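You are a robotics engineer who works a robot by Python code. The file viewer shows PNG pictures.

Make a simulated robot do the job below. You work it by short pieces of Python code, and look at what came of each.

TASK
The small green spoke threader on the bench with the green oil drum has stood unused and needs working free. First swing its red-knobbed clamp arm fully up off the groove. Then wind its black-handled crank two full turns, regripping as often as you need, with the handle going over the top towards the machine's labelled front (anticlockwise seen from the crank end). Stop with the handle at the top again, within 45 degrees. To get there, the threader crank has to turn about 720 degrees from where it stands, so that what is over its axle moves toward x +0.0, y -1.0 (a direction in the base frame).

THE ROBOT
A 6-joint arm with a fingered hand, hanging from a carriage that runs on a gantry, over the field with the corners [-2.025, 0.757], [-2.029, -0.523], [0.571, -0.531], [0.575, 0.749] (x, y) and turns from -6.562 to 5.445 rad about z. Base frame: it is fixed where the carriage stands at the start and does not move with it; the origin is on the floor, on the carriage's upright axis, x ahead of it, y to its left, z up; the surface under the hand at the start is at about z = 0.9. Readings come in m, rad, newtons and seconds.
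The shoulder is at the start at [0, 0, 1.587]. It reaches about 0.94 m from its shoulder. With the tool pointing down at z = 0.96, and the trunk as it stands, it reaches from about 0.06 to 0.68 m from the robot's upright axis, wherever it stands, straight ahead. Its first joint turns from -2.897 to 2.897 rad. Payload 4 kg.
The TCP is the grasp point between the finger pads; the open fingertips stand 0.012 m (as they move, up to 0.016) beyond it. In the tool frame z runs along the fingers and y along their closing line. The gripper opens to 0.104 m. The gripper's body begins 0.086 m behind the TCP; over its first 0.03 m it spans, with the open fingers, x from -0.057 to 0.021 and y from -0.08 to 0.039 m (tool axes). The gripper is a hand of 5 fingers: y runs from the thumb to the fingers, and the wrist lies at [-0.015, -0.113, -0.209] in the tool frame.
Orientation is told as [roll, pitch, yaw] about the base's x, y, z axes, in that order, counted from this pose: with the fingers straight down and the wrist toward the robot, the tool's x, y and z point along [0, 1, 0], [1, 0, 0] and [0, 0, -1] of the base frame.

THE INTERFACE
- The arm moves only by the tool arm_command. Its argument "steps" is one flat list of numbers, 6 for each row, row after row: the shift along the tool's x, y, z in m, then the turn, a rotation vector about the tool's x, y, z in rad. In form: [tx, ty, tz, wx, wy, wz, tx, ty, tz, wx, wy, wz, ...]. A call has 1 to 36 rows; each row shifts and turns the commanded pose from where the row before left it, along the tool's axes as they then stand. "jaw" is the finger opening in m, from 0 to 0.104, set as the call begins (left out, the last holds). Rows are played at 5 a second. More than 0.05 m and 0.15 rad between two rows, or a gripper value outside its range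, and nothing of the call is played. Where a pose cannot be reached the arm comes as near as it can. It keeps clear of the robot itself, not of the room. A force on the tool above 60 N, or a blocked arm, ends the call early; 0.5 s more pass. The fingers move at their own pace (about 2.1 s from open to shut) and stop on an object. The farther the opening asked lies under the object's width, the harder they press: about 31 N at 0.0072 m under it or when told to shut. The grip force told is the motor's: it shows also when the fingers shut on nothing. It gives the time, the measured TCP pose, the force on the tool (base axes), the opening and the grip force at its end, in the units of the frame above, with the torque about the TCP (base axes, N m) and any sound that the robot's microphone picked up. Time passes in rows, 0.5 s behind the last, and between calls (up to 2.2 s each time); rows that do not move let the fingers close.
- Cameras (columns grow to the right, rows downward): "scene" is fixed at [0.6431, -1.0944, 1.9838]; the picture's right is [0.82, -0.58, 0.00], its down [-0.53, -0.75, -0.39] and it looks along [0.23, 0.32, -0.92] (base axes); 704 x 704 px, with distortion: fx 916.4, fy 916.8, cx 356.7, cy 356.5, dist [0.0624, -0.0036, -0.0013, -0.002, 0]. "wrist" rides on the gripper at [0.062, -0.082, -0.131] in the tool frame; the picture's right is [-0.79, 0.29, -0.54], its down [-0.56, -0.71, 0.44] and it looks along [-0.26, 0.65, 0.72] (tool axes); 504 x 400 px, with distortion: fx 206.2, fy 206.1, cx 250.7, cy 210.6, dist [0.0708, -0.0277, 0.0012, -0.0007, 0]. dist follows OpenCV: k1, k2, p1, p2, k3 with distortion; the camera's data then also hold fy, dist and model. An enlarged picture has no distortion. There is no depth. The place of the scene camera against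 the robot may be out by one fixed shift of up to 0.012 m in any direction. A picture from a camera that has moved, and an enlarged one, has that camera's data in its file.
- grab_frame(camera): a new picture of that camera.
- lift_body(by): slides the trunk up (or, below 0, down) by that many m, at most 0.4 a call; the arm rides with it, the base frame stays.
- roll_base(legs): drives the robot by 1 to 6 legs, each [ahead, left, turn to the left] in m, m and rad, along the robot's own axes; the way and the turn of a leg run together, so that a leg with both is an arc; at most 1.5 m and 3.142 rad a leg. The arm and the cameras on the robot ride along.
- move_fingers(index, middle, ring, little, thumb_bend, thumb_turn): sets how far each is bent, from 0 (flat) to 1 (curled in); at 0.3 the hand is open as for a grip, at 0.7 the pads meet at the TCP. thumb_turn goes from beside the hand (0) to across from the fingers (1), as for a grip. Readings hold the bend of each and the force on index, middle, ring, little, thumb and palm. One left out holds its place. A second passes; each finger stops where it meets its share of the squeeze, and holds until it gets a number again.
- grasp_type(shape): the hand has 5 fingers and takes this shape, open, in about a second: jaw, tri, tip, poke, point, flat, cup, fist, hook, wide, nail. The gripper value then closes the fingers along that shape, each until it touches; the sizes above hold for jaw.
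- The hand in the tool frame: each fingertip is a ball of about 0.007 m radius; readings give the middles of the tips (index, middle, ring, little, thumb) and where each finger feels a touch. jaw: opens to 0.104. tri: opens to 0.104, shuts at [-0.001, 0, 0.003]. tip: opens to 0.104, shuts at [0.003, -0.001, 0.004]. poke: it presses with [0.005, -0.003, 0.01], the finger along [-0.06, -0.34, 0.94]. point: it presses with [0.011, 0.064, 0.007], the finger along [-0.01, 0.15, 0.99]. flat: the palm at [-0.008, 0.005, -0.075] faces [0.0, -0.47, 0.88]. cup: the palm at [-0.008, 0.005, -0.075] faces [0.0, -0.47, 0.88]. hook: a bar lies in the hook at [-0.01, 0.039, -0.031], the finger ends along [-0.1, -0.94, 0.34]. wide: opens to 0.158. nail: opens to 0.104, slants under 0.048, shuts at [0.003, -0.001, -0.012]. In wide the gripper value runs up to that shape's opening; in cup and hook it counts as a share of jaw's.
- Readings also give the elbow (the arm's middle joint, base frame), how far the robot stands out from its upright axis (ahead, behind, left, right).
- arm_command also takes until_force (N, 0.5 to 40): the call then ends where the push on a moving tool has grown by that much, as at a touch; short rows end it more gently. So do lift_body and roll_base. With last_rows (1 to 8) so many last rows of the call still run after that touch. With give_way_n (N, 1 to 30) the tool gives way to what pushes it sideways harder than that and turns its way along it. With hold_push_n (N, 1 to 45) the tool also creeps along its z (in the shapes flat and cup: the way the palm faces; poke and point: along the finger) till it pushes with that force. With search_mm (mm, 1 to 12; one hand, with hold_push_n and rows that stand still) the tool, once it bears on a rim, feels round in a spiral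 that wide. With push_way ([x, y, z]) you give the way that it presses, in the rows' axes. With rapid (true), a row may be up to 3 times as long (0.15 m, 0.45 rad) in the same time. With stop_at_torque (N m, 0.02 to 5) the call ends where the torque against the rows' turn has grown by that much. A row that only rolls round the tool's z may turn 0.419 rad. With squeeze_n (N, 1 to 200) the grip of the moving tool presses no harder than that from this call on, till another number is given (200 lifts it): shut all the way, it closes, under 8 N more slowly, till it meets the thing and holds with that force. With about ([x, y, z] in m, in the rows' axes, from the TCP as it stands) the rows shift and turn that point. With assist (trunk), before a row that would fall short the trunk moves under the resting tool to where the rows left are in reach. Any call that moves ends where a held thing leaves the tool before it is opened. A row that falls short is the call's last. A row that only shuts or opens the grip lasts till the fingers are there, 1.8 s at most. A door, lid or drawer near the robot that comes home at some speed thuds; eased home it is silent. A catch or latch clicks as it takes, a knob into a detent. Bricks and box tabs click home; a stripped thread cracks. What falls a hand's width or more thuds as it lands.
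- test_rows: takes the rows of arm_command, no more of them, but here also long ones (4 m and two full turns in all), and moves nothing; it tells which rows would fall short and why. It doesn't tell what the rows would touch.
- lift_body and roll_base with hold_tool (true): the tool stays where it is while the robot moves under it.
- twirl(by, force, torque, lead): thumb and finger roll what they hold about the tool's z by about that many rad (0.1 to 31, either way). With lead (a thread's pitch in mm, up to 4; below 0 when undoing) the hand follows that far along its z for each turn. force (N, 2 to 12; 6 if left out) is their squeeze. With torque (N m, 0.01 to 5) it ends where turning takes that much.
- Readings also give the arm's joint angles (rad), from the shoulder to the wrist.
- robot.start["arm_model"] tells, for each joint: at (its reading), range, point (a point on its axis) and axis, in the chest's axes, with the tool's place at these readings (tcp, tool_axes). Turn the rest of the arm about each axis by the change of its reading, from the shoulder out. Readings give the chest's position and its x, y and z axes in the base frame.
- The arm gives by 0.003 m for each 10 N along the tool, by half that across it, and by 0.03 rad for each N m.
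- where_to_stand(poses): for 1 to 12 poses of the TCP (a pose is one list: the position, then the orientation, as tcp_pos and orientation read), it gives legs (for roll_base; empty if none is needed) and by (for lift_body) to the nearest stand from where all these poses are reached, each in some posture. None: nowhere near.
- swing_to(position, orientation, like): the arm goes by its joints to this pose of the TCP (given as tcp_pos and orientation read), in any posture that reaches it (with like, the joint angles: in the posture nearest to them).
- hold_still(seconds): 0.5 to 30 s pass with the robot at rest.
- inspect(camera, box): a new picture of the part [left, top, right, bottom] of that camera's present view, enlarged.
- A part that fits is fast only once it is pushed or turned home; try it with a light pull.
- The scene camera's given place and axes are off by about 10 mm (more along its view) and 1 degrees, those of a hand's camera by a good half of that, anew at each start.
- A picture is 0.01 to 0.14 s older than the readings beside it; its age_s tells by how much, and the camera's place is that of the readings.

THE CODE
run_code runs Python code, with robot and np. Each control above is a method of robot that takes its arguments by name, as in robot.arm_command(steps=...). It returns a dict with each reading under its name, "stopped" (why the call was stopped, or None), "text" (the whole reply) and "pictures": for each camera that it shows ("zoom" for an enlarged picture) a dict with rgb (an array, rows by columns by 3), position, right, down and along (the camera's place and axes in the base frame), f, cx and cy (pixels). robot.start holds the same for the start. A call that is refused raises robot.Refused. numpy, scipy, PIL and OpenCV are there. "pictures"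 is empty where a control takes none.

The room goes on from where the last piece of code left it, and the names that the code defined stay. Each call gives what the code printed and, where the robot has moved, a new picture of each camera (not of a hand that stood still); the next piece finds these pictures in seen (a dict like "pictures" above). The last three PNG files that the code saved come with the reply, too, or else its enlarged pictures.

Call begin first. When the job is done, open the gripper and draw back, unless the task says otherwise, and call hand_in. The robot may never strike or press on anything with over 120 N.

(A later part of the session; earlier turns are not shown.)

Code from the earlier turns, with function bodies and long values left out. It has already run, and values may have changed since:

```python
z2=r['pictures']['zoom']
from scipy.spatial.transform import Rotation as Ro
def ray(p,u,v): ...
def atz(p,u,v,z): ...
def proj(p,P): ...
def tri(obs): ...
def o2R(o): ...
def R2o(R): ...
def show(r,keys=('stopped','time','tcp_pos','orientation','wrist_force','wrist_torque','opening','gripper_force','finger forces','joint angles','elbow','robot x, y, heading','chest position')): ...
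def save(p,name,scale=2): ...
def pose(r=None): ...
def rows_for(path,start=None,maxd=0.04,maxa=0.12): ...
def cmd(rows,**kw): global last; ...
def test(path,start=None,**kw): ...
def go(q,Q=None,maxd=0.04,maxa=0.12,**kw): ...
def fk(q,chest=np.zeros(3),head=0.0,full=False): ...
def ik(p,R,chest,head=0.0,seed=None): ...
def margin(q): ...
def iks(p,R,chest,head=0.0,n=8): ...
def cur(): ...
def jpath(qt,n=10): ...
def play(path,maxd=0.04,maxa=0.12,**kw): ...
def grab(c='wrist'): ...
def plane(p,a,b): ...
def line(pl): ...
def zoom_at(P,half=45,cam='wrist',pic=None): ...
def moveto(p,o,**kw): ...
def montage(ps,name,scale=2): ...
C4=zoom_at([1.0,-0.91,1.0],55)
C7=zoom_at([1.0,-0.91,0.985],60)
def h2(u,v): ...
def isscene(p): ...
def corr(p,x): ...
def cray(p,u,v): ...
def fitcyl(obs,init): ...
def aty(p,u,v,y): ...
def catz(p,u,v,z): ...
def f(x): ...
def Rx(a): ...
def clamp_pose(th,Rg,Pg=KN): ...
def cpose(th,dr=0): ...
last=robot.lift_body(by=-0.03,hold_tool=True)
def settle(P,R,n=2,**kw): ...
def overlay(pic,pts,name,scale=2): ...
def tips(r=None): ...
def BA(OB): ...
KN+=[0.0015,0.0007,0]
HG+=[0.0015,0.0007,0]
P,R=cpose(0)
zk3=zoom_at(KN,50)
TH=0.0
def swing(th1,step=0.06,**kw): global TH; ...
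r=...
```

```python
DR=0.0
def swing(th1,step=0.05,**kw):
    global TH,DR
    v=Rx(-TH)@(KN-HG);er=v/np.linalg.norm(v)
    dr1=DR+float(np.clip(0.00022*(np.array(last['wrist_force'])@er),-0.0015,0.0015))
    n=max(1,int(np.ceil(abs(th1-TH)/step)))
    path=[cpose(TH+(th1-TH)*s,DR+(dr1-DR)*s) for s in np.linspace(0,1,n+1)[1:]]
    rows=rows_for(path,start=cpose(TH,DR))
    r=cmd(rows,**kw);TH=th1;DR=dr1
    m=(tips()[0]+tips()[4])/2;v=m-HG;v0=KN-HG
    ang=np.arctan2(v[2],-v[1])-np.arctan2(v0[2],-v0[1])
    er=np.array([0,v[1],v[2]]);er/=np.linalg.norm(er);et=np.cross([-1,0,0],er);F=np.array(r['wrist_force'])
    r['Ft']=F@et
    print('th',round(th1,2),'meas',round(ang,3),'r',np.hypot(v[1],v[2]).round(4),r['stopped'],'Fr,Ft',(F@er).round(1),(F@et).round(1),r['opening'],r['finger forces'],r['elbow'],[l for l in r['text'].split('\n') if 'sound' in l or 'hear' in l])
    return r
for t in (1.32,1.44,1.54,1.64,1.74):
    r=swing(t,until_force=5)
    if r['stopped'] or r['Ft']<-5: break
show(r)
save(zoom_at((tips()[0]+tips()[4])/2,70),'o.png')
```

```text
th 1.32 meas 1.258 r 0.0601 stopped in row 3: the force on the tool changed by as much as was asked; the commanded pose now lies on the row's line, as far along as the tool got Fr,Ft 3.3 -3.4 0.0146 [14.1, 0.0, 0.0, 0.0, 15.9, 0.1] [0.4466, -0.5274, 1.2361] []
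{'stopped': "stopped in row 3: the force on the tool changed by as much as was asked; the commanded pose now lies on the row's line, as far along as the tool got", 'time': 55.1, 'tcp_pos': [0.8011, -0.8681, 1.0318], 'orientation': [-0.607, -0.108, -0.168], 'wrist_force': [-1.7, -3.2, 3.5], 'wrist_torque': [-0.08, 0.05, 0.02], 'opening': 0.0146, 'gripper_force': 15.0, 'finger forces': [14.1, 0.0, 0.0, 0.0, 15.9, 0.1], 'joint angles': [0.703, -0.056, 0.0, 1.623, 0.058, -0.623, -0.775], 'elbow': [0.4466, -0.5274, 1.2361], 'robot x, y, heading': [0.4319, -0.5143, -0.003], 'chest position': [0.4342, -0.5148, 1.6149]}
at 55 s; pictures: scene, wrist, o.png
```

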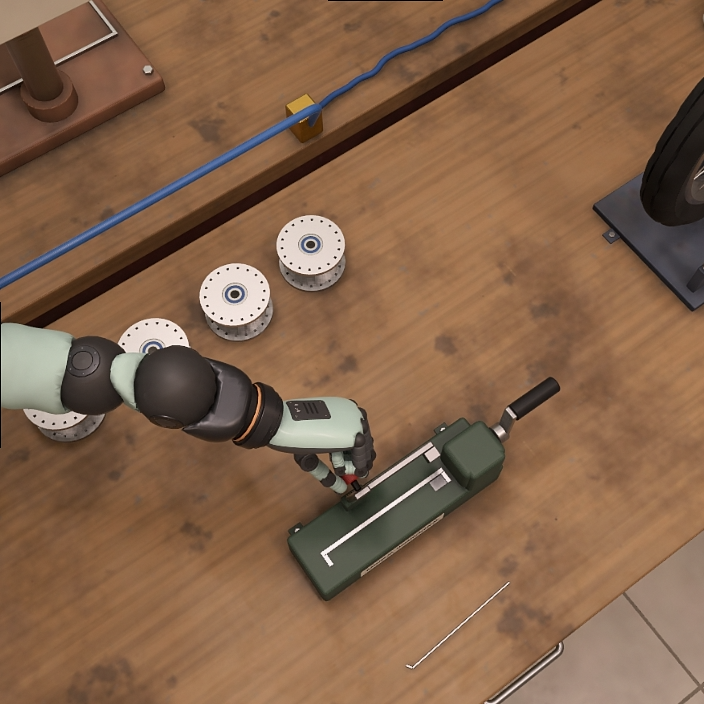

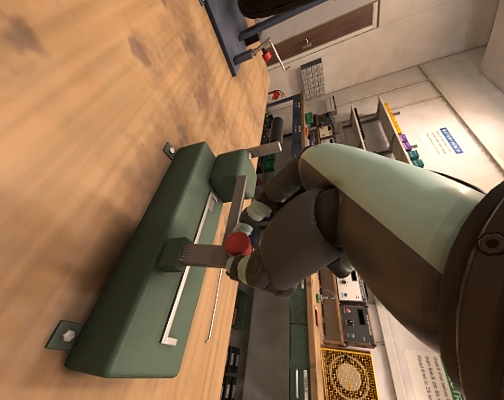

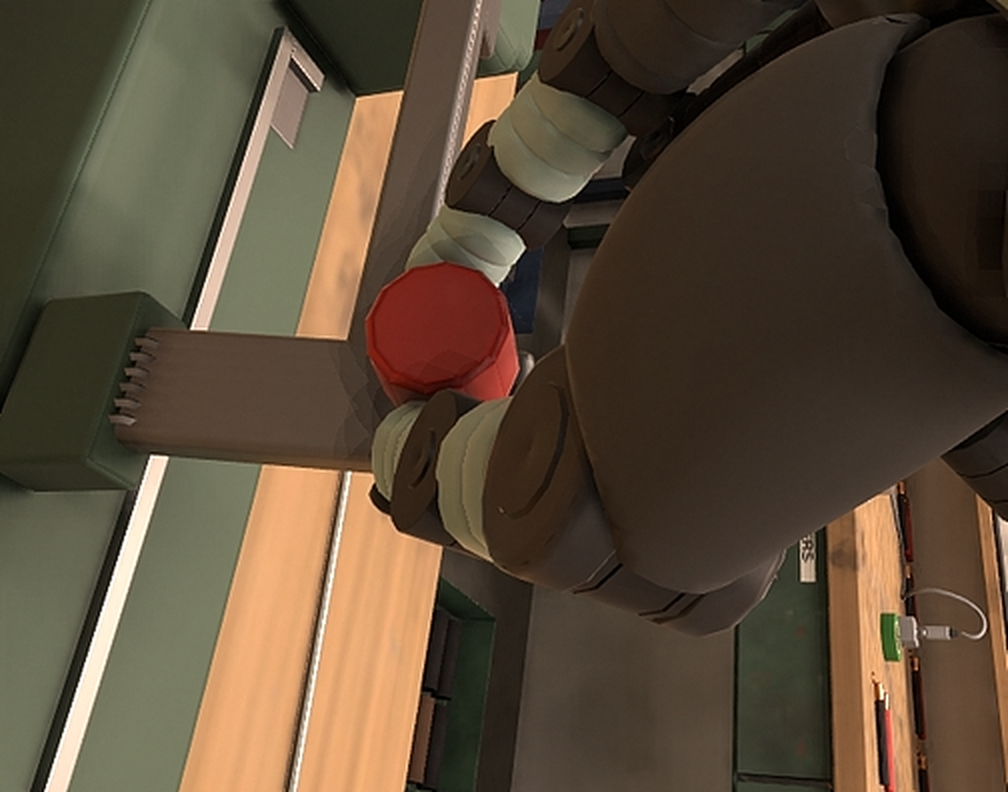

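```python
TH=1.295
for i in range(5):
    r=swing(TH+0.035)
    if r['stopped'] or r['Ft']<-7: break
show(r)
save(zoom_at((tips()[0]+tips()[4])/2,70),'o.png')
```

```text
th 1.33 meas 1.26 r 0.0602 None Fr,Ft 2.0 -5.3 0.0145 [14.4, 0.0, 0.0, 0.0, 15.2, 0.0] [0.4435, -0.5252, 1.2373] []
th 1.36 meas 1.265 r 0.0605 None Fr,Ft 1.7 -7.8 0.0145 [13.5, 0.0, 0.0, 0.2, 14.9, 0.0] [0.4475, -0.5238, 1.2397] []
{'stopped': None, 'time': 56.2, 'tcp_pos': [0.8026, -0.8675, 1.0322], 'orientation': [-0.641, -0.116, -0.167], 'wrist_force': [-1.5, -7.6, 2.3], 'wrist_torque': [-0.07, 0.03, 0.01], 'opening': 0.0145, 'gripper_force': 14.7, 'finger forces': [13.5, 0.0, 0.0, 0.2, 14.9, 0.0], 'joint angles': [0.675, -0.066, 0.0, 1.62, 0.103, -0.583, -0.801], 'elbow': [0.4475, -0.5238, 1.2397], 'robot x, y, heading': [0.4319, -0.5144, -0.003], 'chest position': [0.4344, -0.5164, 1.6144]}
at 56 s; pictures: scene, wrist, o.png
```

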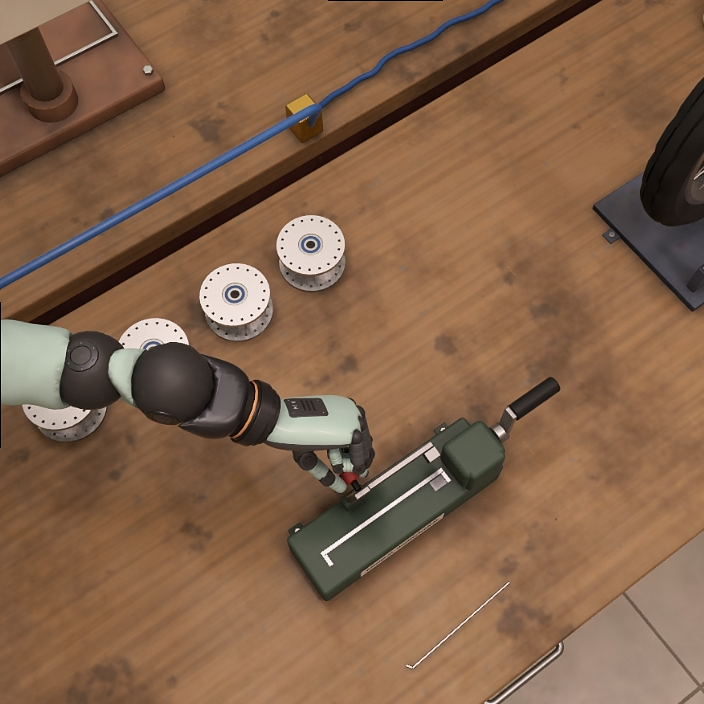

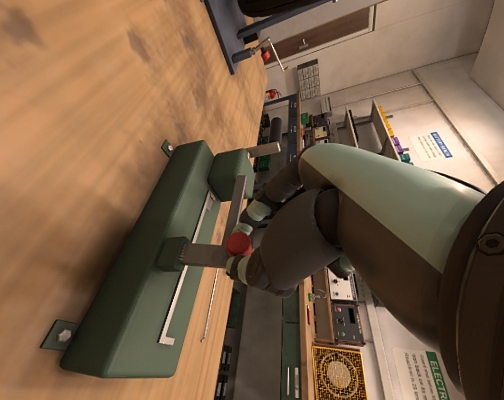

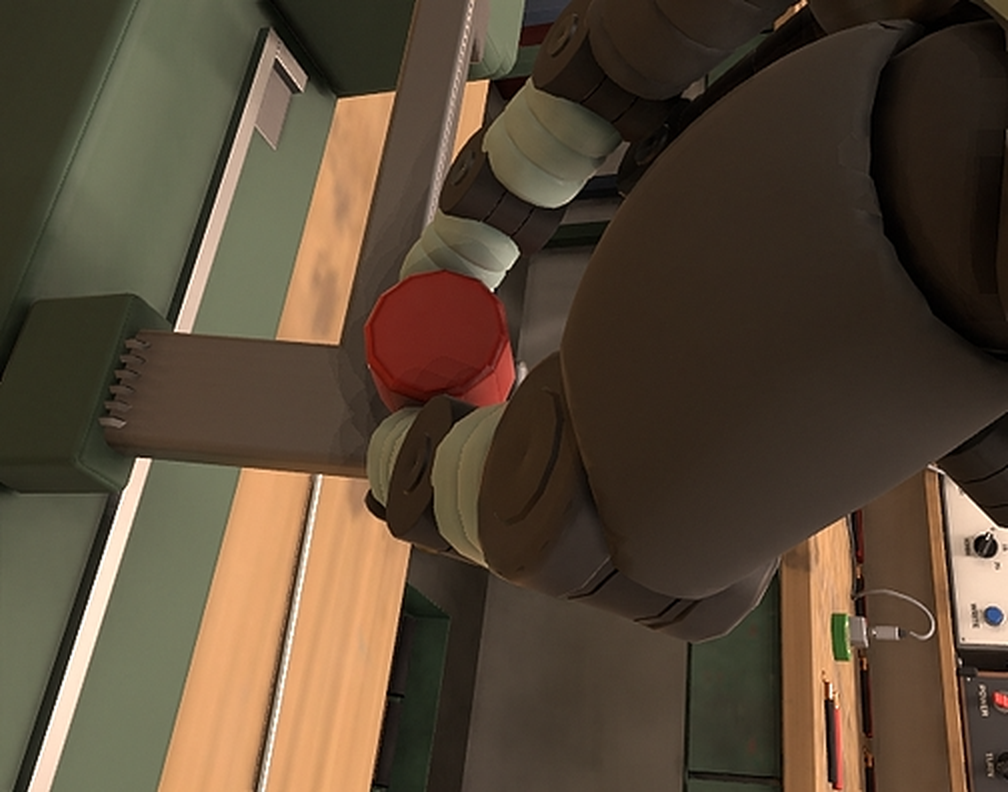

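```python
za=robot.inspect(camera='scene',box=[330,430,460,560])['pictures']['zoom']
r=swing(TH+0.04)
zb=robot.inspect(camera='scene',box=[330,430,460,560])['pictures']['zoom']
r=swing(1.30)
zc=robot.inspect(camera='scene',box=[330,430,460,560])['pictures']['zoom']
montage([za,zb,zc],'m.png',0.8)
```

```text
th 1.4 meas 1.264 r 0.0598 None Fr,Ft -0.8 -12.5 0.0145 [13.5, 0.0, 0.1, 0.0, 12.9, 0.1] [0.4393, -0.521, 1.2387] []
th 1.3 meas 1.258 r 0.0595 None Fr,Ft 1.3 -3.5 0.0146 [13.8, 0.0, 0.1, 0.1, 14.3, 0.1] [0.446, -0.5252, 1.2354] []
at 58 s; pictures: scene, wrist, m.png
```

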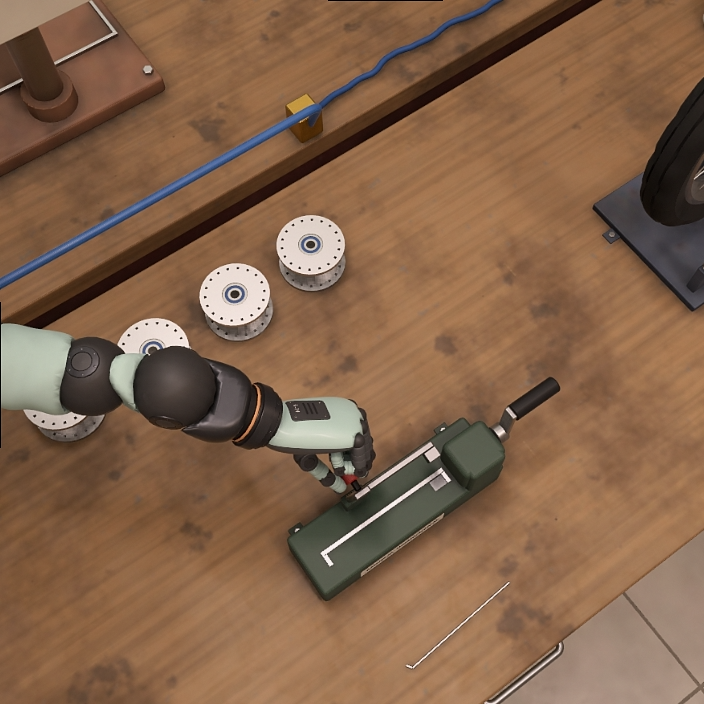

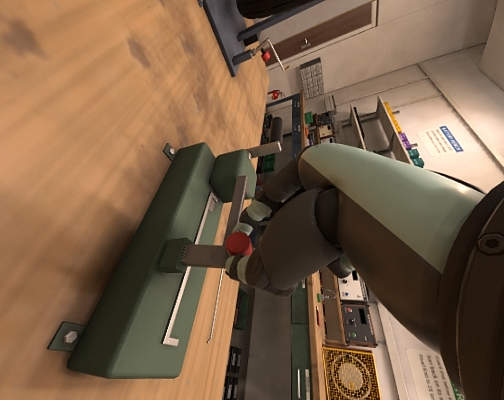

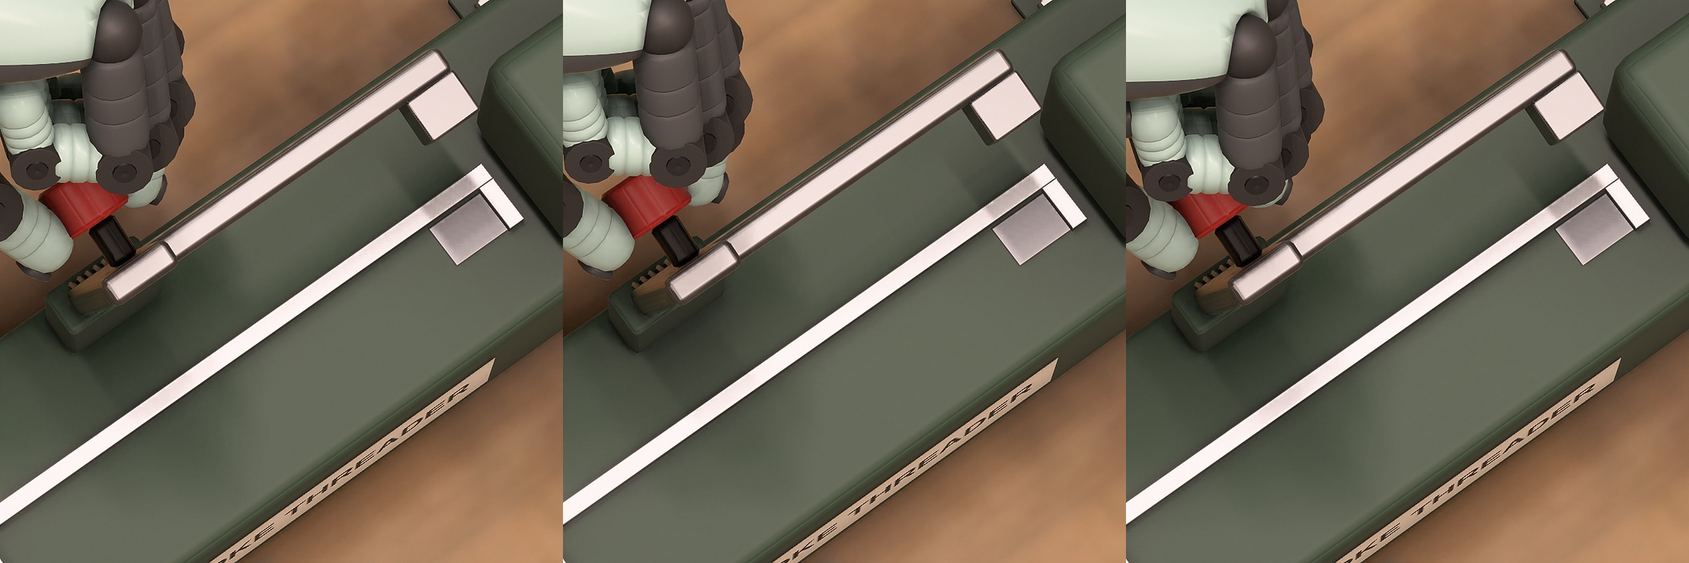

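```python
r=cmd([[0]*6]*4,jaw=0.045);show(r)
p,R=pose()
r=go(p+[0,0.012,0.06],R,maxd=0.01,until_force=5);show(r)
r=moveto([0.84,-0.90,1.14],[-0.2,0,-0.4]);show(r)
zd=robot.inspect(camera='scene',box=[330,430,460,560])['pictures']['zoom']
r=moveto([0.94,-0.90,1.14],[0,0,-0.9]);show(r)
ze=robot.inspect(camera='scene',box=[330,430,460,560])['pictures']['zoom']
montage([zc,zd,ze],'m.png',0.8)
```

```text
{'stopped': None, 'time': 59.9, 'tcp_pos': [0.8025, -0.8663, 1.0309], 'orientation': [-0.596, -0.112, -0.174], 'wrist_force': [0.4, -0.4, 0.3], 'wrist_torque': [0.02, 0.04, 0.01], 'opening': 0.0452, 'gripper_force': 0.1, 'finger forces': [0.0, 0.0, 0.0, 0.0, 0.1, 0.1], 'joint angles': [0.707, -0.058, 0.0, 1.625, 0.049, -0.627, -0.761], 'elbow': [0.446, -0.5252, 1.2354], 'robot x, y, heading': [0.4319, -0.5143, -0.003], 'chest position': [0.433, -0.5159, 1.6143]}
{'stopped': None, 'time': 62.7, 'tcp_pos': [0.8019, -0.8543, 1.0907], 'orientation': [-0.596, -0.112, -0.174], 'wrist_force': [0.5, 0.2, 0.7], 'wrist_torque': [0.0, 0.0, 0.01], 'opening': 0.0452, 'gripper_force': 0.0, 'finger forces': [0.0, 0.0, 0.1, 0.1, 0.0, 0.0], 'joint angles': [0.663, -0.082, 0.0, 1.833, 0.108, -0.808, -0.785], 'elbow': [0.4416, -0.5209, 1.2374], 'robot x, y, heading': [0.4319, -0.5143, -0.003], 'chest position': [0.433, -0.5159, 1.6143]}
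{'stopped': None, 'time': 64.0, 'tcp_pos': [0.8403, -0.9006, 1.1397], 'orientation': [-0.202, 0.004, -0.395], 'wrist_force': [-0.4, 0.3, 0.6], 'wrist_torque': [-0.01, 0.0, 0.02], 'opening': 0.0452, 'gripper_force': 0.0, 'finger forces': [0.0, 0.0, 0.1, 0.0, 0.0, 0.0], 'joint angles': [0.869, 0.276, 0.0, 1.686, -0.478, -1.272, -0.042], 'elbow': [0.5233, -0.6207, 1.2626], 'robot x, y, heading': [0.4319, -0.5143, -0.003], 'chest position': [0.433, -0.5158, 1.6143]}
{'stopped': None, 'time': 65.4, 'tcp_pos': [0.9403, -0.8991, 1.1414], 'orientation': [0.005, 0.003, -0.906], 'wrist_force': [1.8, -0.3, -0.3], 'wrist_torque': [-0.01, -0.03, 0.0], 'opening': 0.0452, 'gripper_force': 0.1, 'finger forces': [0.1, 0.0, 0.0, 0.0, 0.1, 0.0], 'joint angles': [0.539, 0.492, 0.0, 1.358, 0.578, -1.178, -0.244], 'elbow': [0.6141, -0.6237, 1.2988], 'robot x, y, heading': [0.4319, -0.5143, -0.003], 'chest position': [0.433, -0.5159, 1.6143]}
at 65 s; pictures: scene, wrist, m.png
```

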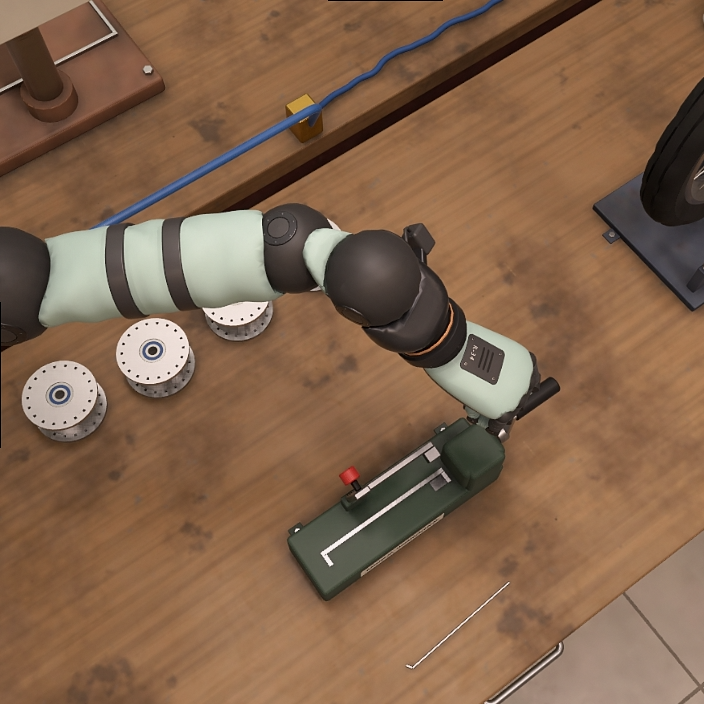

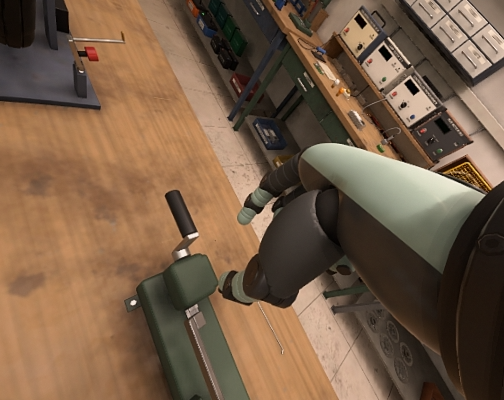

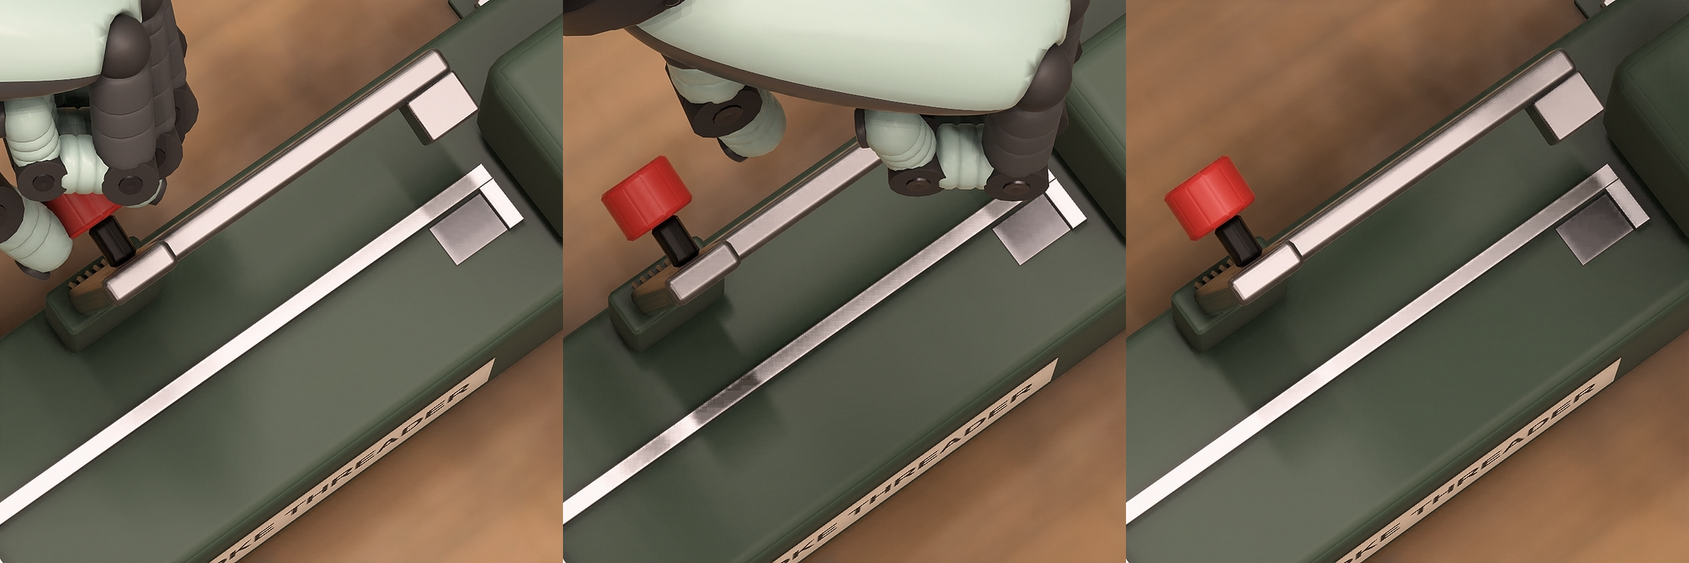

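```python
hub=fitcyl([(C7,*h2(566,420)),(C7,*h2(590,448)),(C7,*h2(480,476)),(C7,*h2(508,511)),(C4,*h2(439,496)),(C4,*h2(455,545)),(C4,*h2(575,452)),(C4,*h2(592,500)),(z2,305,336),(z2,340,313),(z2,368,415),(z2,398,395)],[-0.912,0.975,0.012])
hd=fitcyl([(C7,*h2(488,40)),(C7,*h2(665,240)),(C7,*h2(420,100)),(C7,*h2(598,305)),(C4,*h2(356,85)),(C4,*h2(453,380)),(C4,*h2(483,60)),(C4,*h2(582,345)),(z2,392,229),(z2,598,87),(z2,445,301),(z2,651,156)],[-0.912,1.03,0.01])
print('handle start',catz(C4,*h2(455,385),hd[1]),catz(C4,*h2(582,348),hd[1]),'end',catz(C4,*h2(355,80),hd[1]),catz(C4,*h2(482,55),hd[1]))
AXL=np.array([1.033,hub[0],hub[1]]);CR=hd[1]-hub[1]
def Ry(a): return Ro.from_euler('y',a).as_matrix()
def hpos(a): return AXL+CR*np.array([0,-np.sin(a),np.cos(a)])
for cz in (1.58,1.54,1.51):
 for phi in (0.25,0.4):
  for psi in (0,-0.25,-0.5):
   for yaw in (-1.57,-1.4):
    R=Rx(psi)@Ry(phi)@o2R([0,0,yaw]);qq=np.array([0.4,0.6,0,0.9,1.1,-0.9,0]);out=[]
    for a in np.arange(8)*np.pi/4:
        qq,e=ik(hpos(a),R,[0.568,-0.525,cz],0,qq);out.append(f'{margin(qq):.2f}' if e<1e-3 else ' X  ')
    print(cz,phi,psi,yaw,*out,qq.round(2))
```

```text
[-0.9136  0.9815  0.0116] [-0.06 -0.05 -0.22 -0.    0.24  0.22  0.02  0.09  0.04 -0.3  -0.13  0.15]
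[-0.9134  1.0324  0.0097] [ 0.01 -0.18 -0.06  0.11 -0.16 -0.07  0.3   0.11  0.43 -0.2  -0.32  0.02]
handle start [ 0.9894 -0.9037  1.0324] [ 0.9901 -0.9233  1.0324] end [ 1.0499 -0.9039  1.0324] [ 1.0513 -0.9237  1.0324]
1.58 0.25 0 -1.57 0.22  X    X    X    X    X    X   0.31 [ 0.32  0.85  0.    0.36  1.16 -0.81  0.15]
1.58 0.25 0 -1.4 0.35 0.31  X    X    X    X   0.41 0.30 [ 0.33  0.71  0.    0.67  1.17 -0.87 -0.12]
1.58 0.25 -0.25 -1.57  X    X    X    X    X    X    X    X   [ 0.23  0.9   0.    0.09  1.18 -0.53  0.39]
1.58 0.25 -0.25 -1.4 0.28  X    X    X    X    X   0.15 0.24 [ 0.24  0.69  0.    0.57  1.23 -0.61  0.01]
1.58 0.25 -0.5 -1.57  X    X    X    X    X    X    X    X   [ 0.16  0.81  0.    0.14  1.3  -0.35  0.46]
1.58 0.25 -0.5 -1.4  X    X    X    X    X    X    X    X   [ 0.17  0.8   0.    0.15  1.24 -0.31  0.33]
1.58 0.4 0 -1.57  X    X    X    X    X    X    X    X   [ 0.31  0.99  0.    0.03  1.1  -0.74  0.22]
1.58 0.4 0 -1.4  X    X    X    X    X    X    X    X   [ 0.33  0.98  0.    0.05  1.02 -0.74  0.11]
1.58 0.4 -0.25 -1.57  X    X    X    X    X    X    X    X   [ 0.23  0.91  0.    0.08  1.24 -0.56  0.28]
1.58 0.4 -0.25 -1.4  X    X    X    X    X    X    X    X   [ 0.24  0.91  0.    0.09  1.17 -0.55  0.16]
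1.58 0.4 -0.5 -1.57  X    X    X    X    X    X    X    X   [ 0.16  0.83  0.    0.12  1.36 -0.39  0.35]
1.58 0.4 -0.5 -1.4  X    X    X    X    X    X    X    X   [ 0.17  0.83  0.    0.14  1.3  -0.37  0.22]
1.54 0.25 0 -1.57 0.18 0.07  X    X    X    X   0.23 0.11 [ 0.31  0.82  0.    0.56  1.35 -0.87 -0.11]
1.54 0.25 0 -1.4 0.19 0.38 0.15  X    X   0.44 0.23 0.13 [ 0.33  0.71  0.    0.8   1.34 -0.91 -0.33]
1.54 0.25 -0.25 -1.57 0.13  X    X    X    X    X    X   0.09 [ 0.22  0.79  0.    0.48  1.38 -0.62  0.07]
1.54 0.25 -0.25 -1.4 0.15 0.30  X    X    X   0.09 0.19 0.11 [ 0.24  0.66  0.    0.78  1.36 -0.66 -0.2 ]
1.54 0.25 -0.5 -1.57  X    X    X    X    X    X    X    X   [ 0.15  0.86  0.    0.13  1.37 -0.37  0.39]
1.54 0.25 -0.5 -1.4 0.14  X    X    X    X    X    X   0.10 [ 0.16  0.69  0.    0.53  1.37 -0.39  0.05]
1.54 0.4 0 -1.57  X    X    X    X    X    X    X    X   [ 0.3   1.04  0.    0.03  1.19 -0.78  0.13]
1.54 0.4 0 -1.4 0.25  X    X    X    X    X   0.13 0.19 [ 0.31  0.9   0.    0.39  1.27 -0.85 -0.21]
1.54 0.4 -0.25 -1.57  X    X    X    X    X    X    X    X   [ 0.22  0.97  0.    0.06  1.31 -0.58  0.21]
1.54 0.4 -0.25 -1.4 0.05  X    X    X    X    X    X   0.14 [ 0.23  0.93  0.    0.17  1.28 -0.59  0.03]
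1.54 0.4 -0.5 -1.57  X    X    X    X    X    X    X    X   [ 0.15  0.88  0.    0.12  1.42 -0.4   0.28]
1.54 0.4 -0.5 -1.4  X    X    X    X    X    X    X    X   [ 0.16  0.88  0.    0.13  1.36 -0.38  0.16]
1.51 0.25 0 -1.57 0.05 0.26  X    X    X   0.31 0.09  X   [ 0.31  0.83  0.    0.64  1.47 -0.88 -0.25]
1.51 0.25 0 -1.4 0.07 0.26 0.45 0.29 0.42 0.31 0.11 0.00 [ 0.32  0.74  0.    0.87  1.46 -0.93 -0.48]
1.51 0.25 -0.25 -1.57 0.03 0.19  X    X    X    X    X    X   [ 0.22  1.02  0.    0.03  1.29 -0.57  0.28]
1.51 0.25 -0.25 -1.4 0.07 0.21 0.37  X   0.10 0.25 0.09 0.01 [ 0.23  0.66  0.    0.89  1.45 -0.68 -0.34]
1.51 0.25 -0.5 -1.57 0.04  X    X    X    X    X    X    X   [ 0.15  0.94  0.    0.03  1.39 -0.37  0.4 ]
1.51 0.25 -0.5 -1.4 0.08 0.19  X    X    X    X    X    X   [ 0.15  0.94  0.    0.03  1.33 -0.33  0.28]
1.51 0.4 0 -1.57  X    X    X    X    X    X    X    X   [ 0.29  1.09  0.    0.03  1.26 -0.8   0.05]
1.51 0.4 0 -1.4 0.13  X    X    X    X    X   0.17 0.05 [ 0.31  0.89  0.    0.51  1.41 -0.88 -0.39]
1.51 0.4 -0.25 -1.57  X    X    X    X    X    X    X    X   [ 0.21  1.02  0.    0.05  1.37 -0.59  0.15]
1.51 0.4 -0.25 -1.4 0.08  X    X    X    X    X   0.00  X   [ 0.22  1.03  0.    0.03  1.29 -0.58  0.05]
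1.51 0.4 -0.5 -1.57  X    X    X    X    X    X    X    X   [ 0.15  0.93  0.    0.1   1.47 -0.41  0.24]
1.51 0.4 -0.5 -1.4  X    X    X    X    X    X    X    X   [ 0.16  0.92  0.    0.12  1.41 -0.39  0.11]
at 65 s; pictures: none, as the robot has not moved
```

```python
for cz in (1.58,1.55,1.53):
 for phi in (0,0.1,0.2):
  for psi in (0.15,0,-0.25):
   for yaw in (-1.3,-1.15):
    R=Rx(psi)@Ry(phi)@o2R([0,0,yaw]);qq=np.array([0.4,0.6,0,0.9,1.1,-0.9,0]);out=[]
    for a in np.arange(8)*np.pi/4:
        qq,e=ik(hpos(a)+[0.007,0,0],R,[0.568,-0.525,cz],0,qq if e<1e-3 else [0.4,0.6,0,0.9,1.1,-0.9,0]);out.append(f'{margin(qq):.2f}' if e<1e-3 else ' X  ')
    print(cz,phi,psi,yaw,*out,qq.round(2))
```

```text
1.58 0 0.15 -1.3 0.70 0.89 0.67 0.51 0.62 0.85 0.75 0.64 [ 0.47  0.48  0.    1.14  0.82 -1.1   0.01]
1.58 0 0.15 -1.15 0.87 0.95 0.76 0.62 0.72 0.94 0.95 0.86 [ 0.52  0.42  0.    1.23  0.6  -1.12  0.04]
1.58 0 0 -1.3 0.59 0.75 0.73 0.57 0.64 0.77 0.62 0.54 [ 0.4   0.45  0.    1.15  0.93 -0.94 -0.03]
1.58 0 0 -1.15 0.77 0.92 0.83 0.69 0.75 0.91 0.78 0.70 [ 0.44  0.39  0.    1.24  0.76 -0.97 -0.07]
1.58 0 -0.25 -1.3 0.50 0.62 0.69 0.44 0.46 0.61 0.49 0.44 [ 0.29  0.41  0.    1.1   1.03 -0.65 -0.02]
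1.58 0 -0.25 -1.15 0.62 0.75 0.82 0.64 0.66 0.71 0.61 0.56 [ 0.33  0.35  0.    1.21  0.9  -0.68 -0.11]
1.58 0.1 0.15 -1.3 0.58 0.74 0.46  X   0.37 0.70 0.64 0.52 [ 0.44  0.57  0.    1.    0.95 -1.09 -0.11]
1.58 0.1 0.15 -1.15 0.76 0.86 0.61 0.41 0.56 0.82 0.81 0.69 [ 0.48  0.5   0.    1.11  0.77 -1.13 -0.13]
1.58 0.1 0 -1.3 0.49 0.66 0.54 0.20 0.40 0.69 0.53 0.43 [ 0.37  0.53  0.    1.02  1.03 -0.93 -0.13]
1.58 0.1 0 -1.15 0.62 0.79 0.69 0.52 0.60 0.81 0.66 0.57 [ 0.41  0.47  0.    1.13  0.9  -0.98 -0.19]
1.58 0.1 -0.25 -1.3 0.41 0.54 0.47  X    X   0.51 0.42 0.35 [ 0.27  0.49  0.    0.97  1.11 -0.65 -0.08]
1.58 0.1 -0.25 -1.15 0.51 0.64 0.67 0.43 0.46 0.63 0.51 0.46 [ 0.3   0.43  0.    1.09  1.01 -0.69 -0.2 ]
1.58 0.2 0.15 -1.3 0.51 0.52  X    X    X   0.46 0.57 0.45 [ 0.42  0.66  0.    0.83  1.02 -1.06 -0.18]
1.58 0.2 0.15 -1.15 0.63 0.69 0.32  X   0.15 0.65 0.69 0.57 [ 0.45  0.59  0.    0.96  0.9  -1.12 -0.25]
1.58 0.2 0 -1.3 0.42 0.59  X    X    X   0.44 0.47 0.37 [ 0.35  0.62  0.    0.85  1.1  -0.91 -0.18]
1.58 0.2 0 -1.15 0.52 0.69 0.46  X   0.30 0.65 0.57 0.47 [ 0.38  0.56  0.    0.98  1.   -0.97 -0.29]
1.58 0.2 -0.25 -1.3 0.34 0.48  X    X    X    X   0.37 0.30 [ 0.26  0.59  0.    0.79  1.17 -0.64 -0.1 ]
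1.58 0.2 -0.25 -1.15 0.42 0.56 0.42  X    X   0.49 0.44 0.37 [ 0.28  0.51  0.    0.95  1.09 -0.69 -0.25]
1.55 0 0.15 -1.3 0.55 0.77 0.82 0.72 0.80 0.82 0.62 0.48 [ 0.45  0.51  0.    1.2   0.98 -1.15 -0.15]
1.55 0 0.15 -1.15 0.79 0.87 0.90 0.80 0.88 1.00 0.84 0.71 [ 0.5   0.44  0.    1.3   0.75 -1.19 -0.11]
1.55 0 0 -1.3 0.47 0.65 0.81 0.76 0.82 0.68 0.52 0.41 [ 0.39  0.46  0.    1.22  1.05 -0.99 -0.17]
1.55 0 0 -1.15 0.65 0.83 0.96 0.86 0.91 0.84 0.68 0.58 [ 0.43  0.41  0.    1.32  0.88 -1.03 -0.19]
1.55 0 -0.25 -1.3 0.42 0.55 0.67 0.71 0.65 0.54 0.42 0.36 [ 0.29  0.41  0.    1.2   1.11 -0.7  -0.13]
1.55 0 -0.25 -1.15 0.55 0.69 0.80 0.82 0.77 0.66 0.54 0.49 [ 0.32  0.35  0.    1.3   0.98 -0.74 -0.22]
1.55 0.1 0.15 -1.3 0.43 0.65 0.65 0.53 0.63 0.71 0.50 0.36 [ 0.43  0.59  0.    1.06  1.1  -1.13 -0.27]
1.55 0.1 0.15 -1.15 0.60 0.83 0.77 0.66 0.76 0.87 0.67 0.53 [ 0.47  0.53  0.    1.17  0.94 -1.19 -0.29]
1.55 0.1 0 -1.3 0.37 0.55 0.71 0.58 0.65 0.59 0.41 0.31 [ 0.36  0.55  0.    1.09  1.16 -0.98 -0.27]
1.55 0.1 0 -1.15 0.50 0.69 0.83 0.73 0.79 0.72 0.55 0.44 [ 0.4   0.49  0.    1.2   1.03 -1.03 -0.33]
1.55 0.1 -0.25 -1.3 0.32 0.46 0.59 0.49 0.52 0.47 0.33 0.27 [ 0.27  0.49  0.    1.08  1.2  -0.7  -0.2 ]
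1.55 0.1 -0.25 -1.15 0.43 0.57 0.69 0.69 0.68 0.56 0.44 0.37 [ 0.3   0.43  0.    1.19  1.09 -0.74 -0.31]
1.55 0.2 0.15 -1.3 0.36 0.59 0.37  X   0.35 0.65 0.43 0.29 [ 0.41  0.68  0.    0.89  1.17 -1.1  -0.34]
1.55 0.2 0.15 -1.15 0.47 0.71 0.58 0.43 0.57 0.77 0.55 0.40 [ 0.44  0.62  0.    1.02  1.06 -1.17 -0.42]
1.55 0.2 0 -1.3 0.30 0.48 0.47 0.12 0.37 0.54 0.35 0.24 [ 0.35  0.64  0.    0.93  1.22 -0.95 -0.33]
1.55 0.2 0 -1.15 0.39 0.58 0.66 0.52 0.61 0.63 0.45 0.33 [ 0.38  0.57  0.    1.06  1.13 -1.01 -0.43]
1.55 0.2 -0.25 -1.3 0.26 0.40 0.42  X    X   0.43 0.28 0.21 [ 0.25  0.58  0.    0.91  1.26 -0.68 -0.24]
1.55 0.2 -0.25 -1.15 0.34 0.48 0.61 0.46 0.50 0.49 0.35 0.28 [ 0.28  0.51  0.    1.06  1.18 -0.73 -0.38]
1.53 0 0.15 -1.3 0.43 0.68 0.89 0.82 0.89 0.74 0.51 0.36 [ 0.44  0.53  0.    1.23  1.11 -1.18 -0.27]
1.53 0 0.15 -1.15 0.67 0.82 0.93 0.90 0.97 0.94 0.74 0.59 [ 0.49  0.46  0.    1.33  0.88 -1.23 -0.23]
1.53 0 0 -1.3 0.38 0.58 0.75 0.82 0.76 0.62 0.43 0.32 [ 0.38  0.48  0.    1.27  1.14 -1.02 -0.27]
1.53 0 0 -1.15 0.56 0.76 0.92 0.95 0.91 0.78 0.60 0.49 [ 0.42  0.42  0.    1.36  0.97 -1.06 -0.29]
1.53 0 -0.25 -1.3 0.36 0.50 0.63 0.67 0.61 0.49 0.36 0.30 [ 0.28  0.42  0.    1.26  1.16 -0.73 -0.21]
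1.53 0 -0.25 -1.15 0.49 0.64 0.76 0.79 0.73 0.61 0.49 0.43 [ 0.32  0.36  0.    1.36  1.04 -0.77 -0.3 ]
1.53 0.1 0.15 -1.3 0.32 0.56 0.73 0.65 0.74 0.63 0.39 0.25 [ 0.42  0.62  0.    1.08  1.22 -1.15 -0.39]
1.53 0.1 0.15 -1.15 0.48 0.74 0.85 0.77 0.85 0.79 0.56 0.40 [ 0.46  0.55  0.    1.2   1.07 -1.21 -0.42]
1.53 0.1 0 -1.3 0.28 0.47 0.65 0.70 0.67 0.52 0.33 0.22 [ 0.36  0.57  0.    1.13  1.25 -1.   -0.37]
1.53 0.1 0 -1.15 0.41 0.61 0.79 0.82 0.80 0.65 0.46 0.34 [ 0.39  0.51  0.    1.24  1.12 -1.05 -0.44]
1.53 0.1 -0.25 -1.3 0.27 0.41 0.54 0.59 0.54 0.41 0.28 0.21 [ 0.26  0.5   0.    1.14  1.25 -0.72 -0.29]
1.53 0.1 -0.25 -1.15 0.37 0.52 0.65 0.69 0.64 0.51 0.38 0.31 [ 0.29  0.44  0.    1.25  1.15 -0.77 -0.4 ]
1.53 0.2 0.15 -1.3 0.26 0.50 0.51 0.37 0.52 0.56 0.32 0.19 [ 0.4   0.7   0.    0.92  1.28 -1.12 -0.45]
1.53 0.2 0.15 -1.15 0.36 0.61 0.67 0.58 0.69 0.68 0.44 0.29 [ 0.43  0.64  0.    1.04  1.18 -1.19 -0.54]
1.53 0.2 0 -1.3 0.22 0.41 0.58 0.45 0.54 0.46 0.26 0.16 [ 0.34  0.65  0.    0.98  1.31 -0.97 -0.43]
1.53 0.2 0 -1.15 0.30 0.50 0.69 0.65 0.71 0.56 0.36 0.24 [ 0.37  0.59  0.    1.1   1.22 -1.03 -0.54]
1.53 0.2 -0.25 -1.3 0.20 0.34 0.48 0.34 0.39 0.36 0.22 0.15 [ 0.25  0.58  0.    0.98  1.32 -0.7  -0.33]
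1.53 0.2 -0.25 -1.15 0.28 0.42 0.56 0.61 0.56 0.44 0.29 0.22 [ 0.27  0.52  0.    1.12  1.24 -0.76 -0.47]
at 65 s; pictures: none, as the robot has not moved
```

```python
x,y,h=last['robot x, y, heading']
last=robot.roll_base(legs=[[0.563-x,-0.521-y,0]],hold_tool=True);show(last)
last=robot.lift_body(by=1.562-last['chest position'][2],hold_tool=True);show(last)
RG=Ry(0.1)@o2R([0,0,-1.22])
r=moveto([1.04,-0.915,1.10],RG);show(r)
last=robot.grasp_type(shape='jaw')
r=cmd([[0]*6]*8,jaw=0.02,squeeze_n=15);print(r['bend']);print(tips()-r['tcp_pos'])
zj=zoom_at(np.array(r['tcp_pos'])+[0,0,0.0],70,'scene')
overlay(zj,tips(),'o.png',1)
```

```text
{'stopped': None, 'time': 68.8, 'tcp_pos': [0.941, -0.9007, 1.1412], 'orientation': [0.003, -0.002, -0.905], 'wrist_force': [0.1, 0.3, 0.6], 'wrist_torque': [-0.04, -0.01, -0.01], 'opening': 0.0452, 'gripper_force': 0.0, 'finger forces': [0.0, 0.0, 0.0, 0.0, 0.1, 0.0], 'joint angles': [0.7, 0.206, 0.0, 1.791, 0.504, -1.328, -0.332], 'elbow': [0.6531, -0.5959, 1.2559], 'robot x, y, heading': [0.5658, -0.5232, -0.01], 'chest position': [0.5668, -0.5225, 1.6151]}
{'stopped': None, 'time': 70.9, 'tcp_pos': [0.9411, -0.9004, 1.1417], 'orientation': [0.003, -0.002, -0.905], 'wrist_force': [0.0, -0.5, -0.5], 'wrist_torque': [0.0, 0.06, 0.02], 'opening': 0.0452, 'gripper_force': 0.0, 'finger forces': [0.1, 0.1, 0.0, 0.0, 0.0, 0.0], 'joint angles': [0.604, 0.38, 0.0, 1.789, 1.405, -1.396, -1.162], 'elbow': [0.7096, -0.6227, 1.2338], 'robot x, y, heading': [0.5659, -0.5232, -0.01], 'chest position': [0.567, -0.5237, 1.5702]}
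{'stopped': None, 'time': 72.0, 'tcp_pos': [1.0416, -0.9144, 1.0987], 'orientation': [-0.094, 0.04, -1.222], 'wrist_force': [-0.3, -0.8, -2.1], 'wrist_torque': [-0.03, 0.02, 0.01], 'opening': 0.0452, 'gripper_force': 0.0, 'finger forces': [0.0, 0.0, 0.1, 0.1, 0.1, 0.0], 'joint angles': [0.436, 0.627, 0.0, 1.171, 1.227, -1.068, -0.536], 'elbow': [0.7921, -0.632, 1.2883], 'robot x, y, heading': [0.5658, -0.5232, -0.01], 'chest position': [0.5669, -0.5237, 1.5703]}
[0.62, 0.63, 0.62, 0.62, 0.63, 1.0]
[[ 0.0121 -0.0129 -0.0057]
 [-0.004  -0.02   -0.0031]
 [-0.0192 -0.0267  0.0015]
 [-0.0363 -0.0333  0.0155]
 [-0.0062  0.0171 -0.0026]]
at 76 s; pictures: scene, wrist, o.png
```

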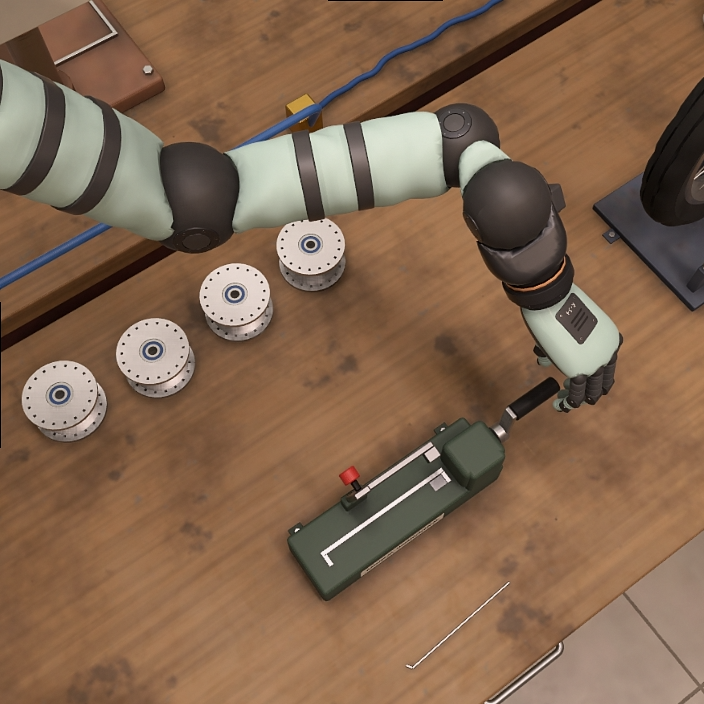

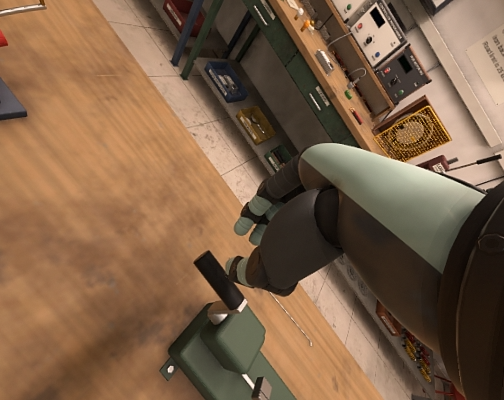

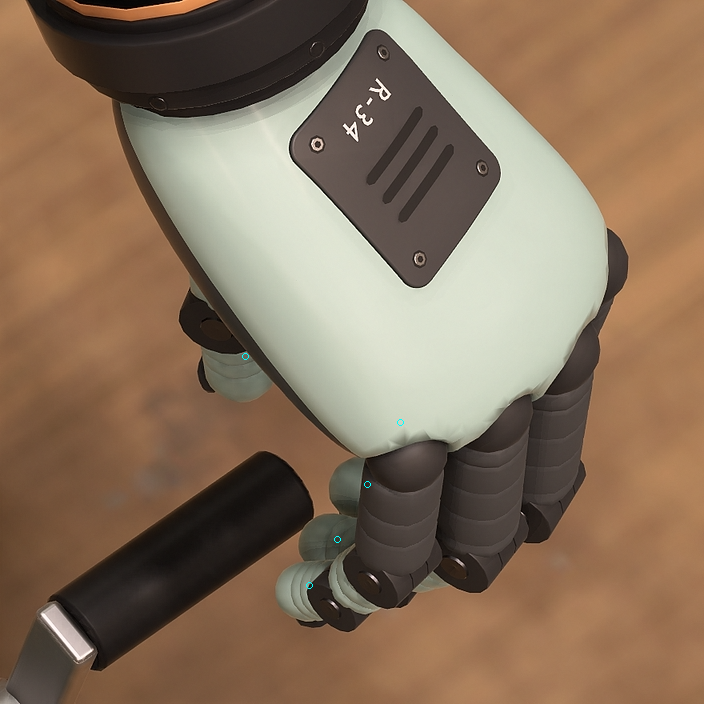

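```python
r=cmd([[0]*6]*4,jaw=0.05)
AXL=np.array([1.040,hub[0],hub[1]]);OFF=np.array([0,0.0015,0.001])
P=hpos(0)+OFF
r=go(P+[0,0,0.03],RG,maxd=0.015)
r=go(P,RG,maxd=0.008,until_force=4);show(r)
r=settle(P,RG);show(r);print(P);print(tips())
zw=zoom_at(hpos(0),55);zs=zoom_at(hpos(0),60,'scene')
circ=[[x,hd[0]+0.0097*np.cos(t),hd[1]+0.0097*np.sin(t)] for x in(0.99,1.0506) for t in np.arange(12)*np.pi/6]
overlay(zw,list(tips())+circ,'o.png');overlay(zs,list(tips())+circ,'o2.png',1)
```

```text
{'stopped': None, 'time': 80.6, 'tcp_pos': [1.0394, -0.9122, 1.0325], 'orientation': [-0.099, 0.031, -1.219], 'wrist_force': [-0.7, 0.3, 0.0], 'wrist_torque': [0.03, 0.03, 0.01], 'opening': 0.0481, 'gripper_force': 0.2, 'finger forces': [0.0, 0.0, 0.0, 0.0, 0.0, 0.0], 'joint angles': [0.449, 0.553, 0.0, 1.063, 0.951, -0.976, -0.232], 'elbow': [0.7712, -0.6232, 1.2716], 'robot x, y, heading': [0.5659, -0.5232, -0.01], 'chest position': [0.567, -0.5238, 1.5703]}
{'stopped': None, 'time': 81.6, 'tcp_pos': [1.0397, -0.9118, 1.0327], 'orientation': [-0.092, 0.035, -1.228], 'wrist_force': [0.2, -0.1, -0.2], 'wrist_torque': [-0.02, 0.01, -0.01], 'opening': 0.0481, 'gripper_force': 0.0, 'finger forces': [0.0, 0.0, 0.0, 0.0, 0.0, 0.1], 'joint angles': [0.452, 0.557, 0.0, 1.058, 0.946, -0.981, -0.218], 'elbow': [0.7729, -0.6251, 1.2714], 'robot x, y, heading': [0.5659, -0.5232, -0.01], 'chest position': [0.5671, -0.5238, 1.5703]}
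[ 1.04   -0.9121  1.0334]
[[ 1.0572 -0.9389  1.0262]
 [ 1.0405 -0.9445  1.0295]
 [ 1.0228 -0.9518  1.0343]
 [ 1.0048 -0.9585  1.0483]
 [ 1.028  -0.8812  1.0304]]
at 82 s; pictures: scene, wrist, o.png, o2.png
```

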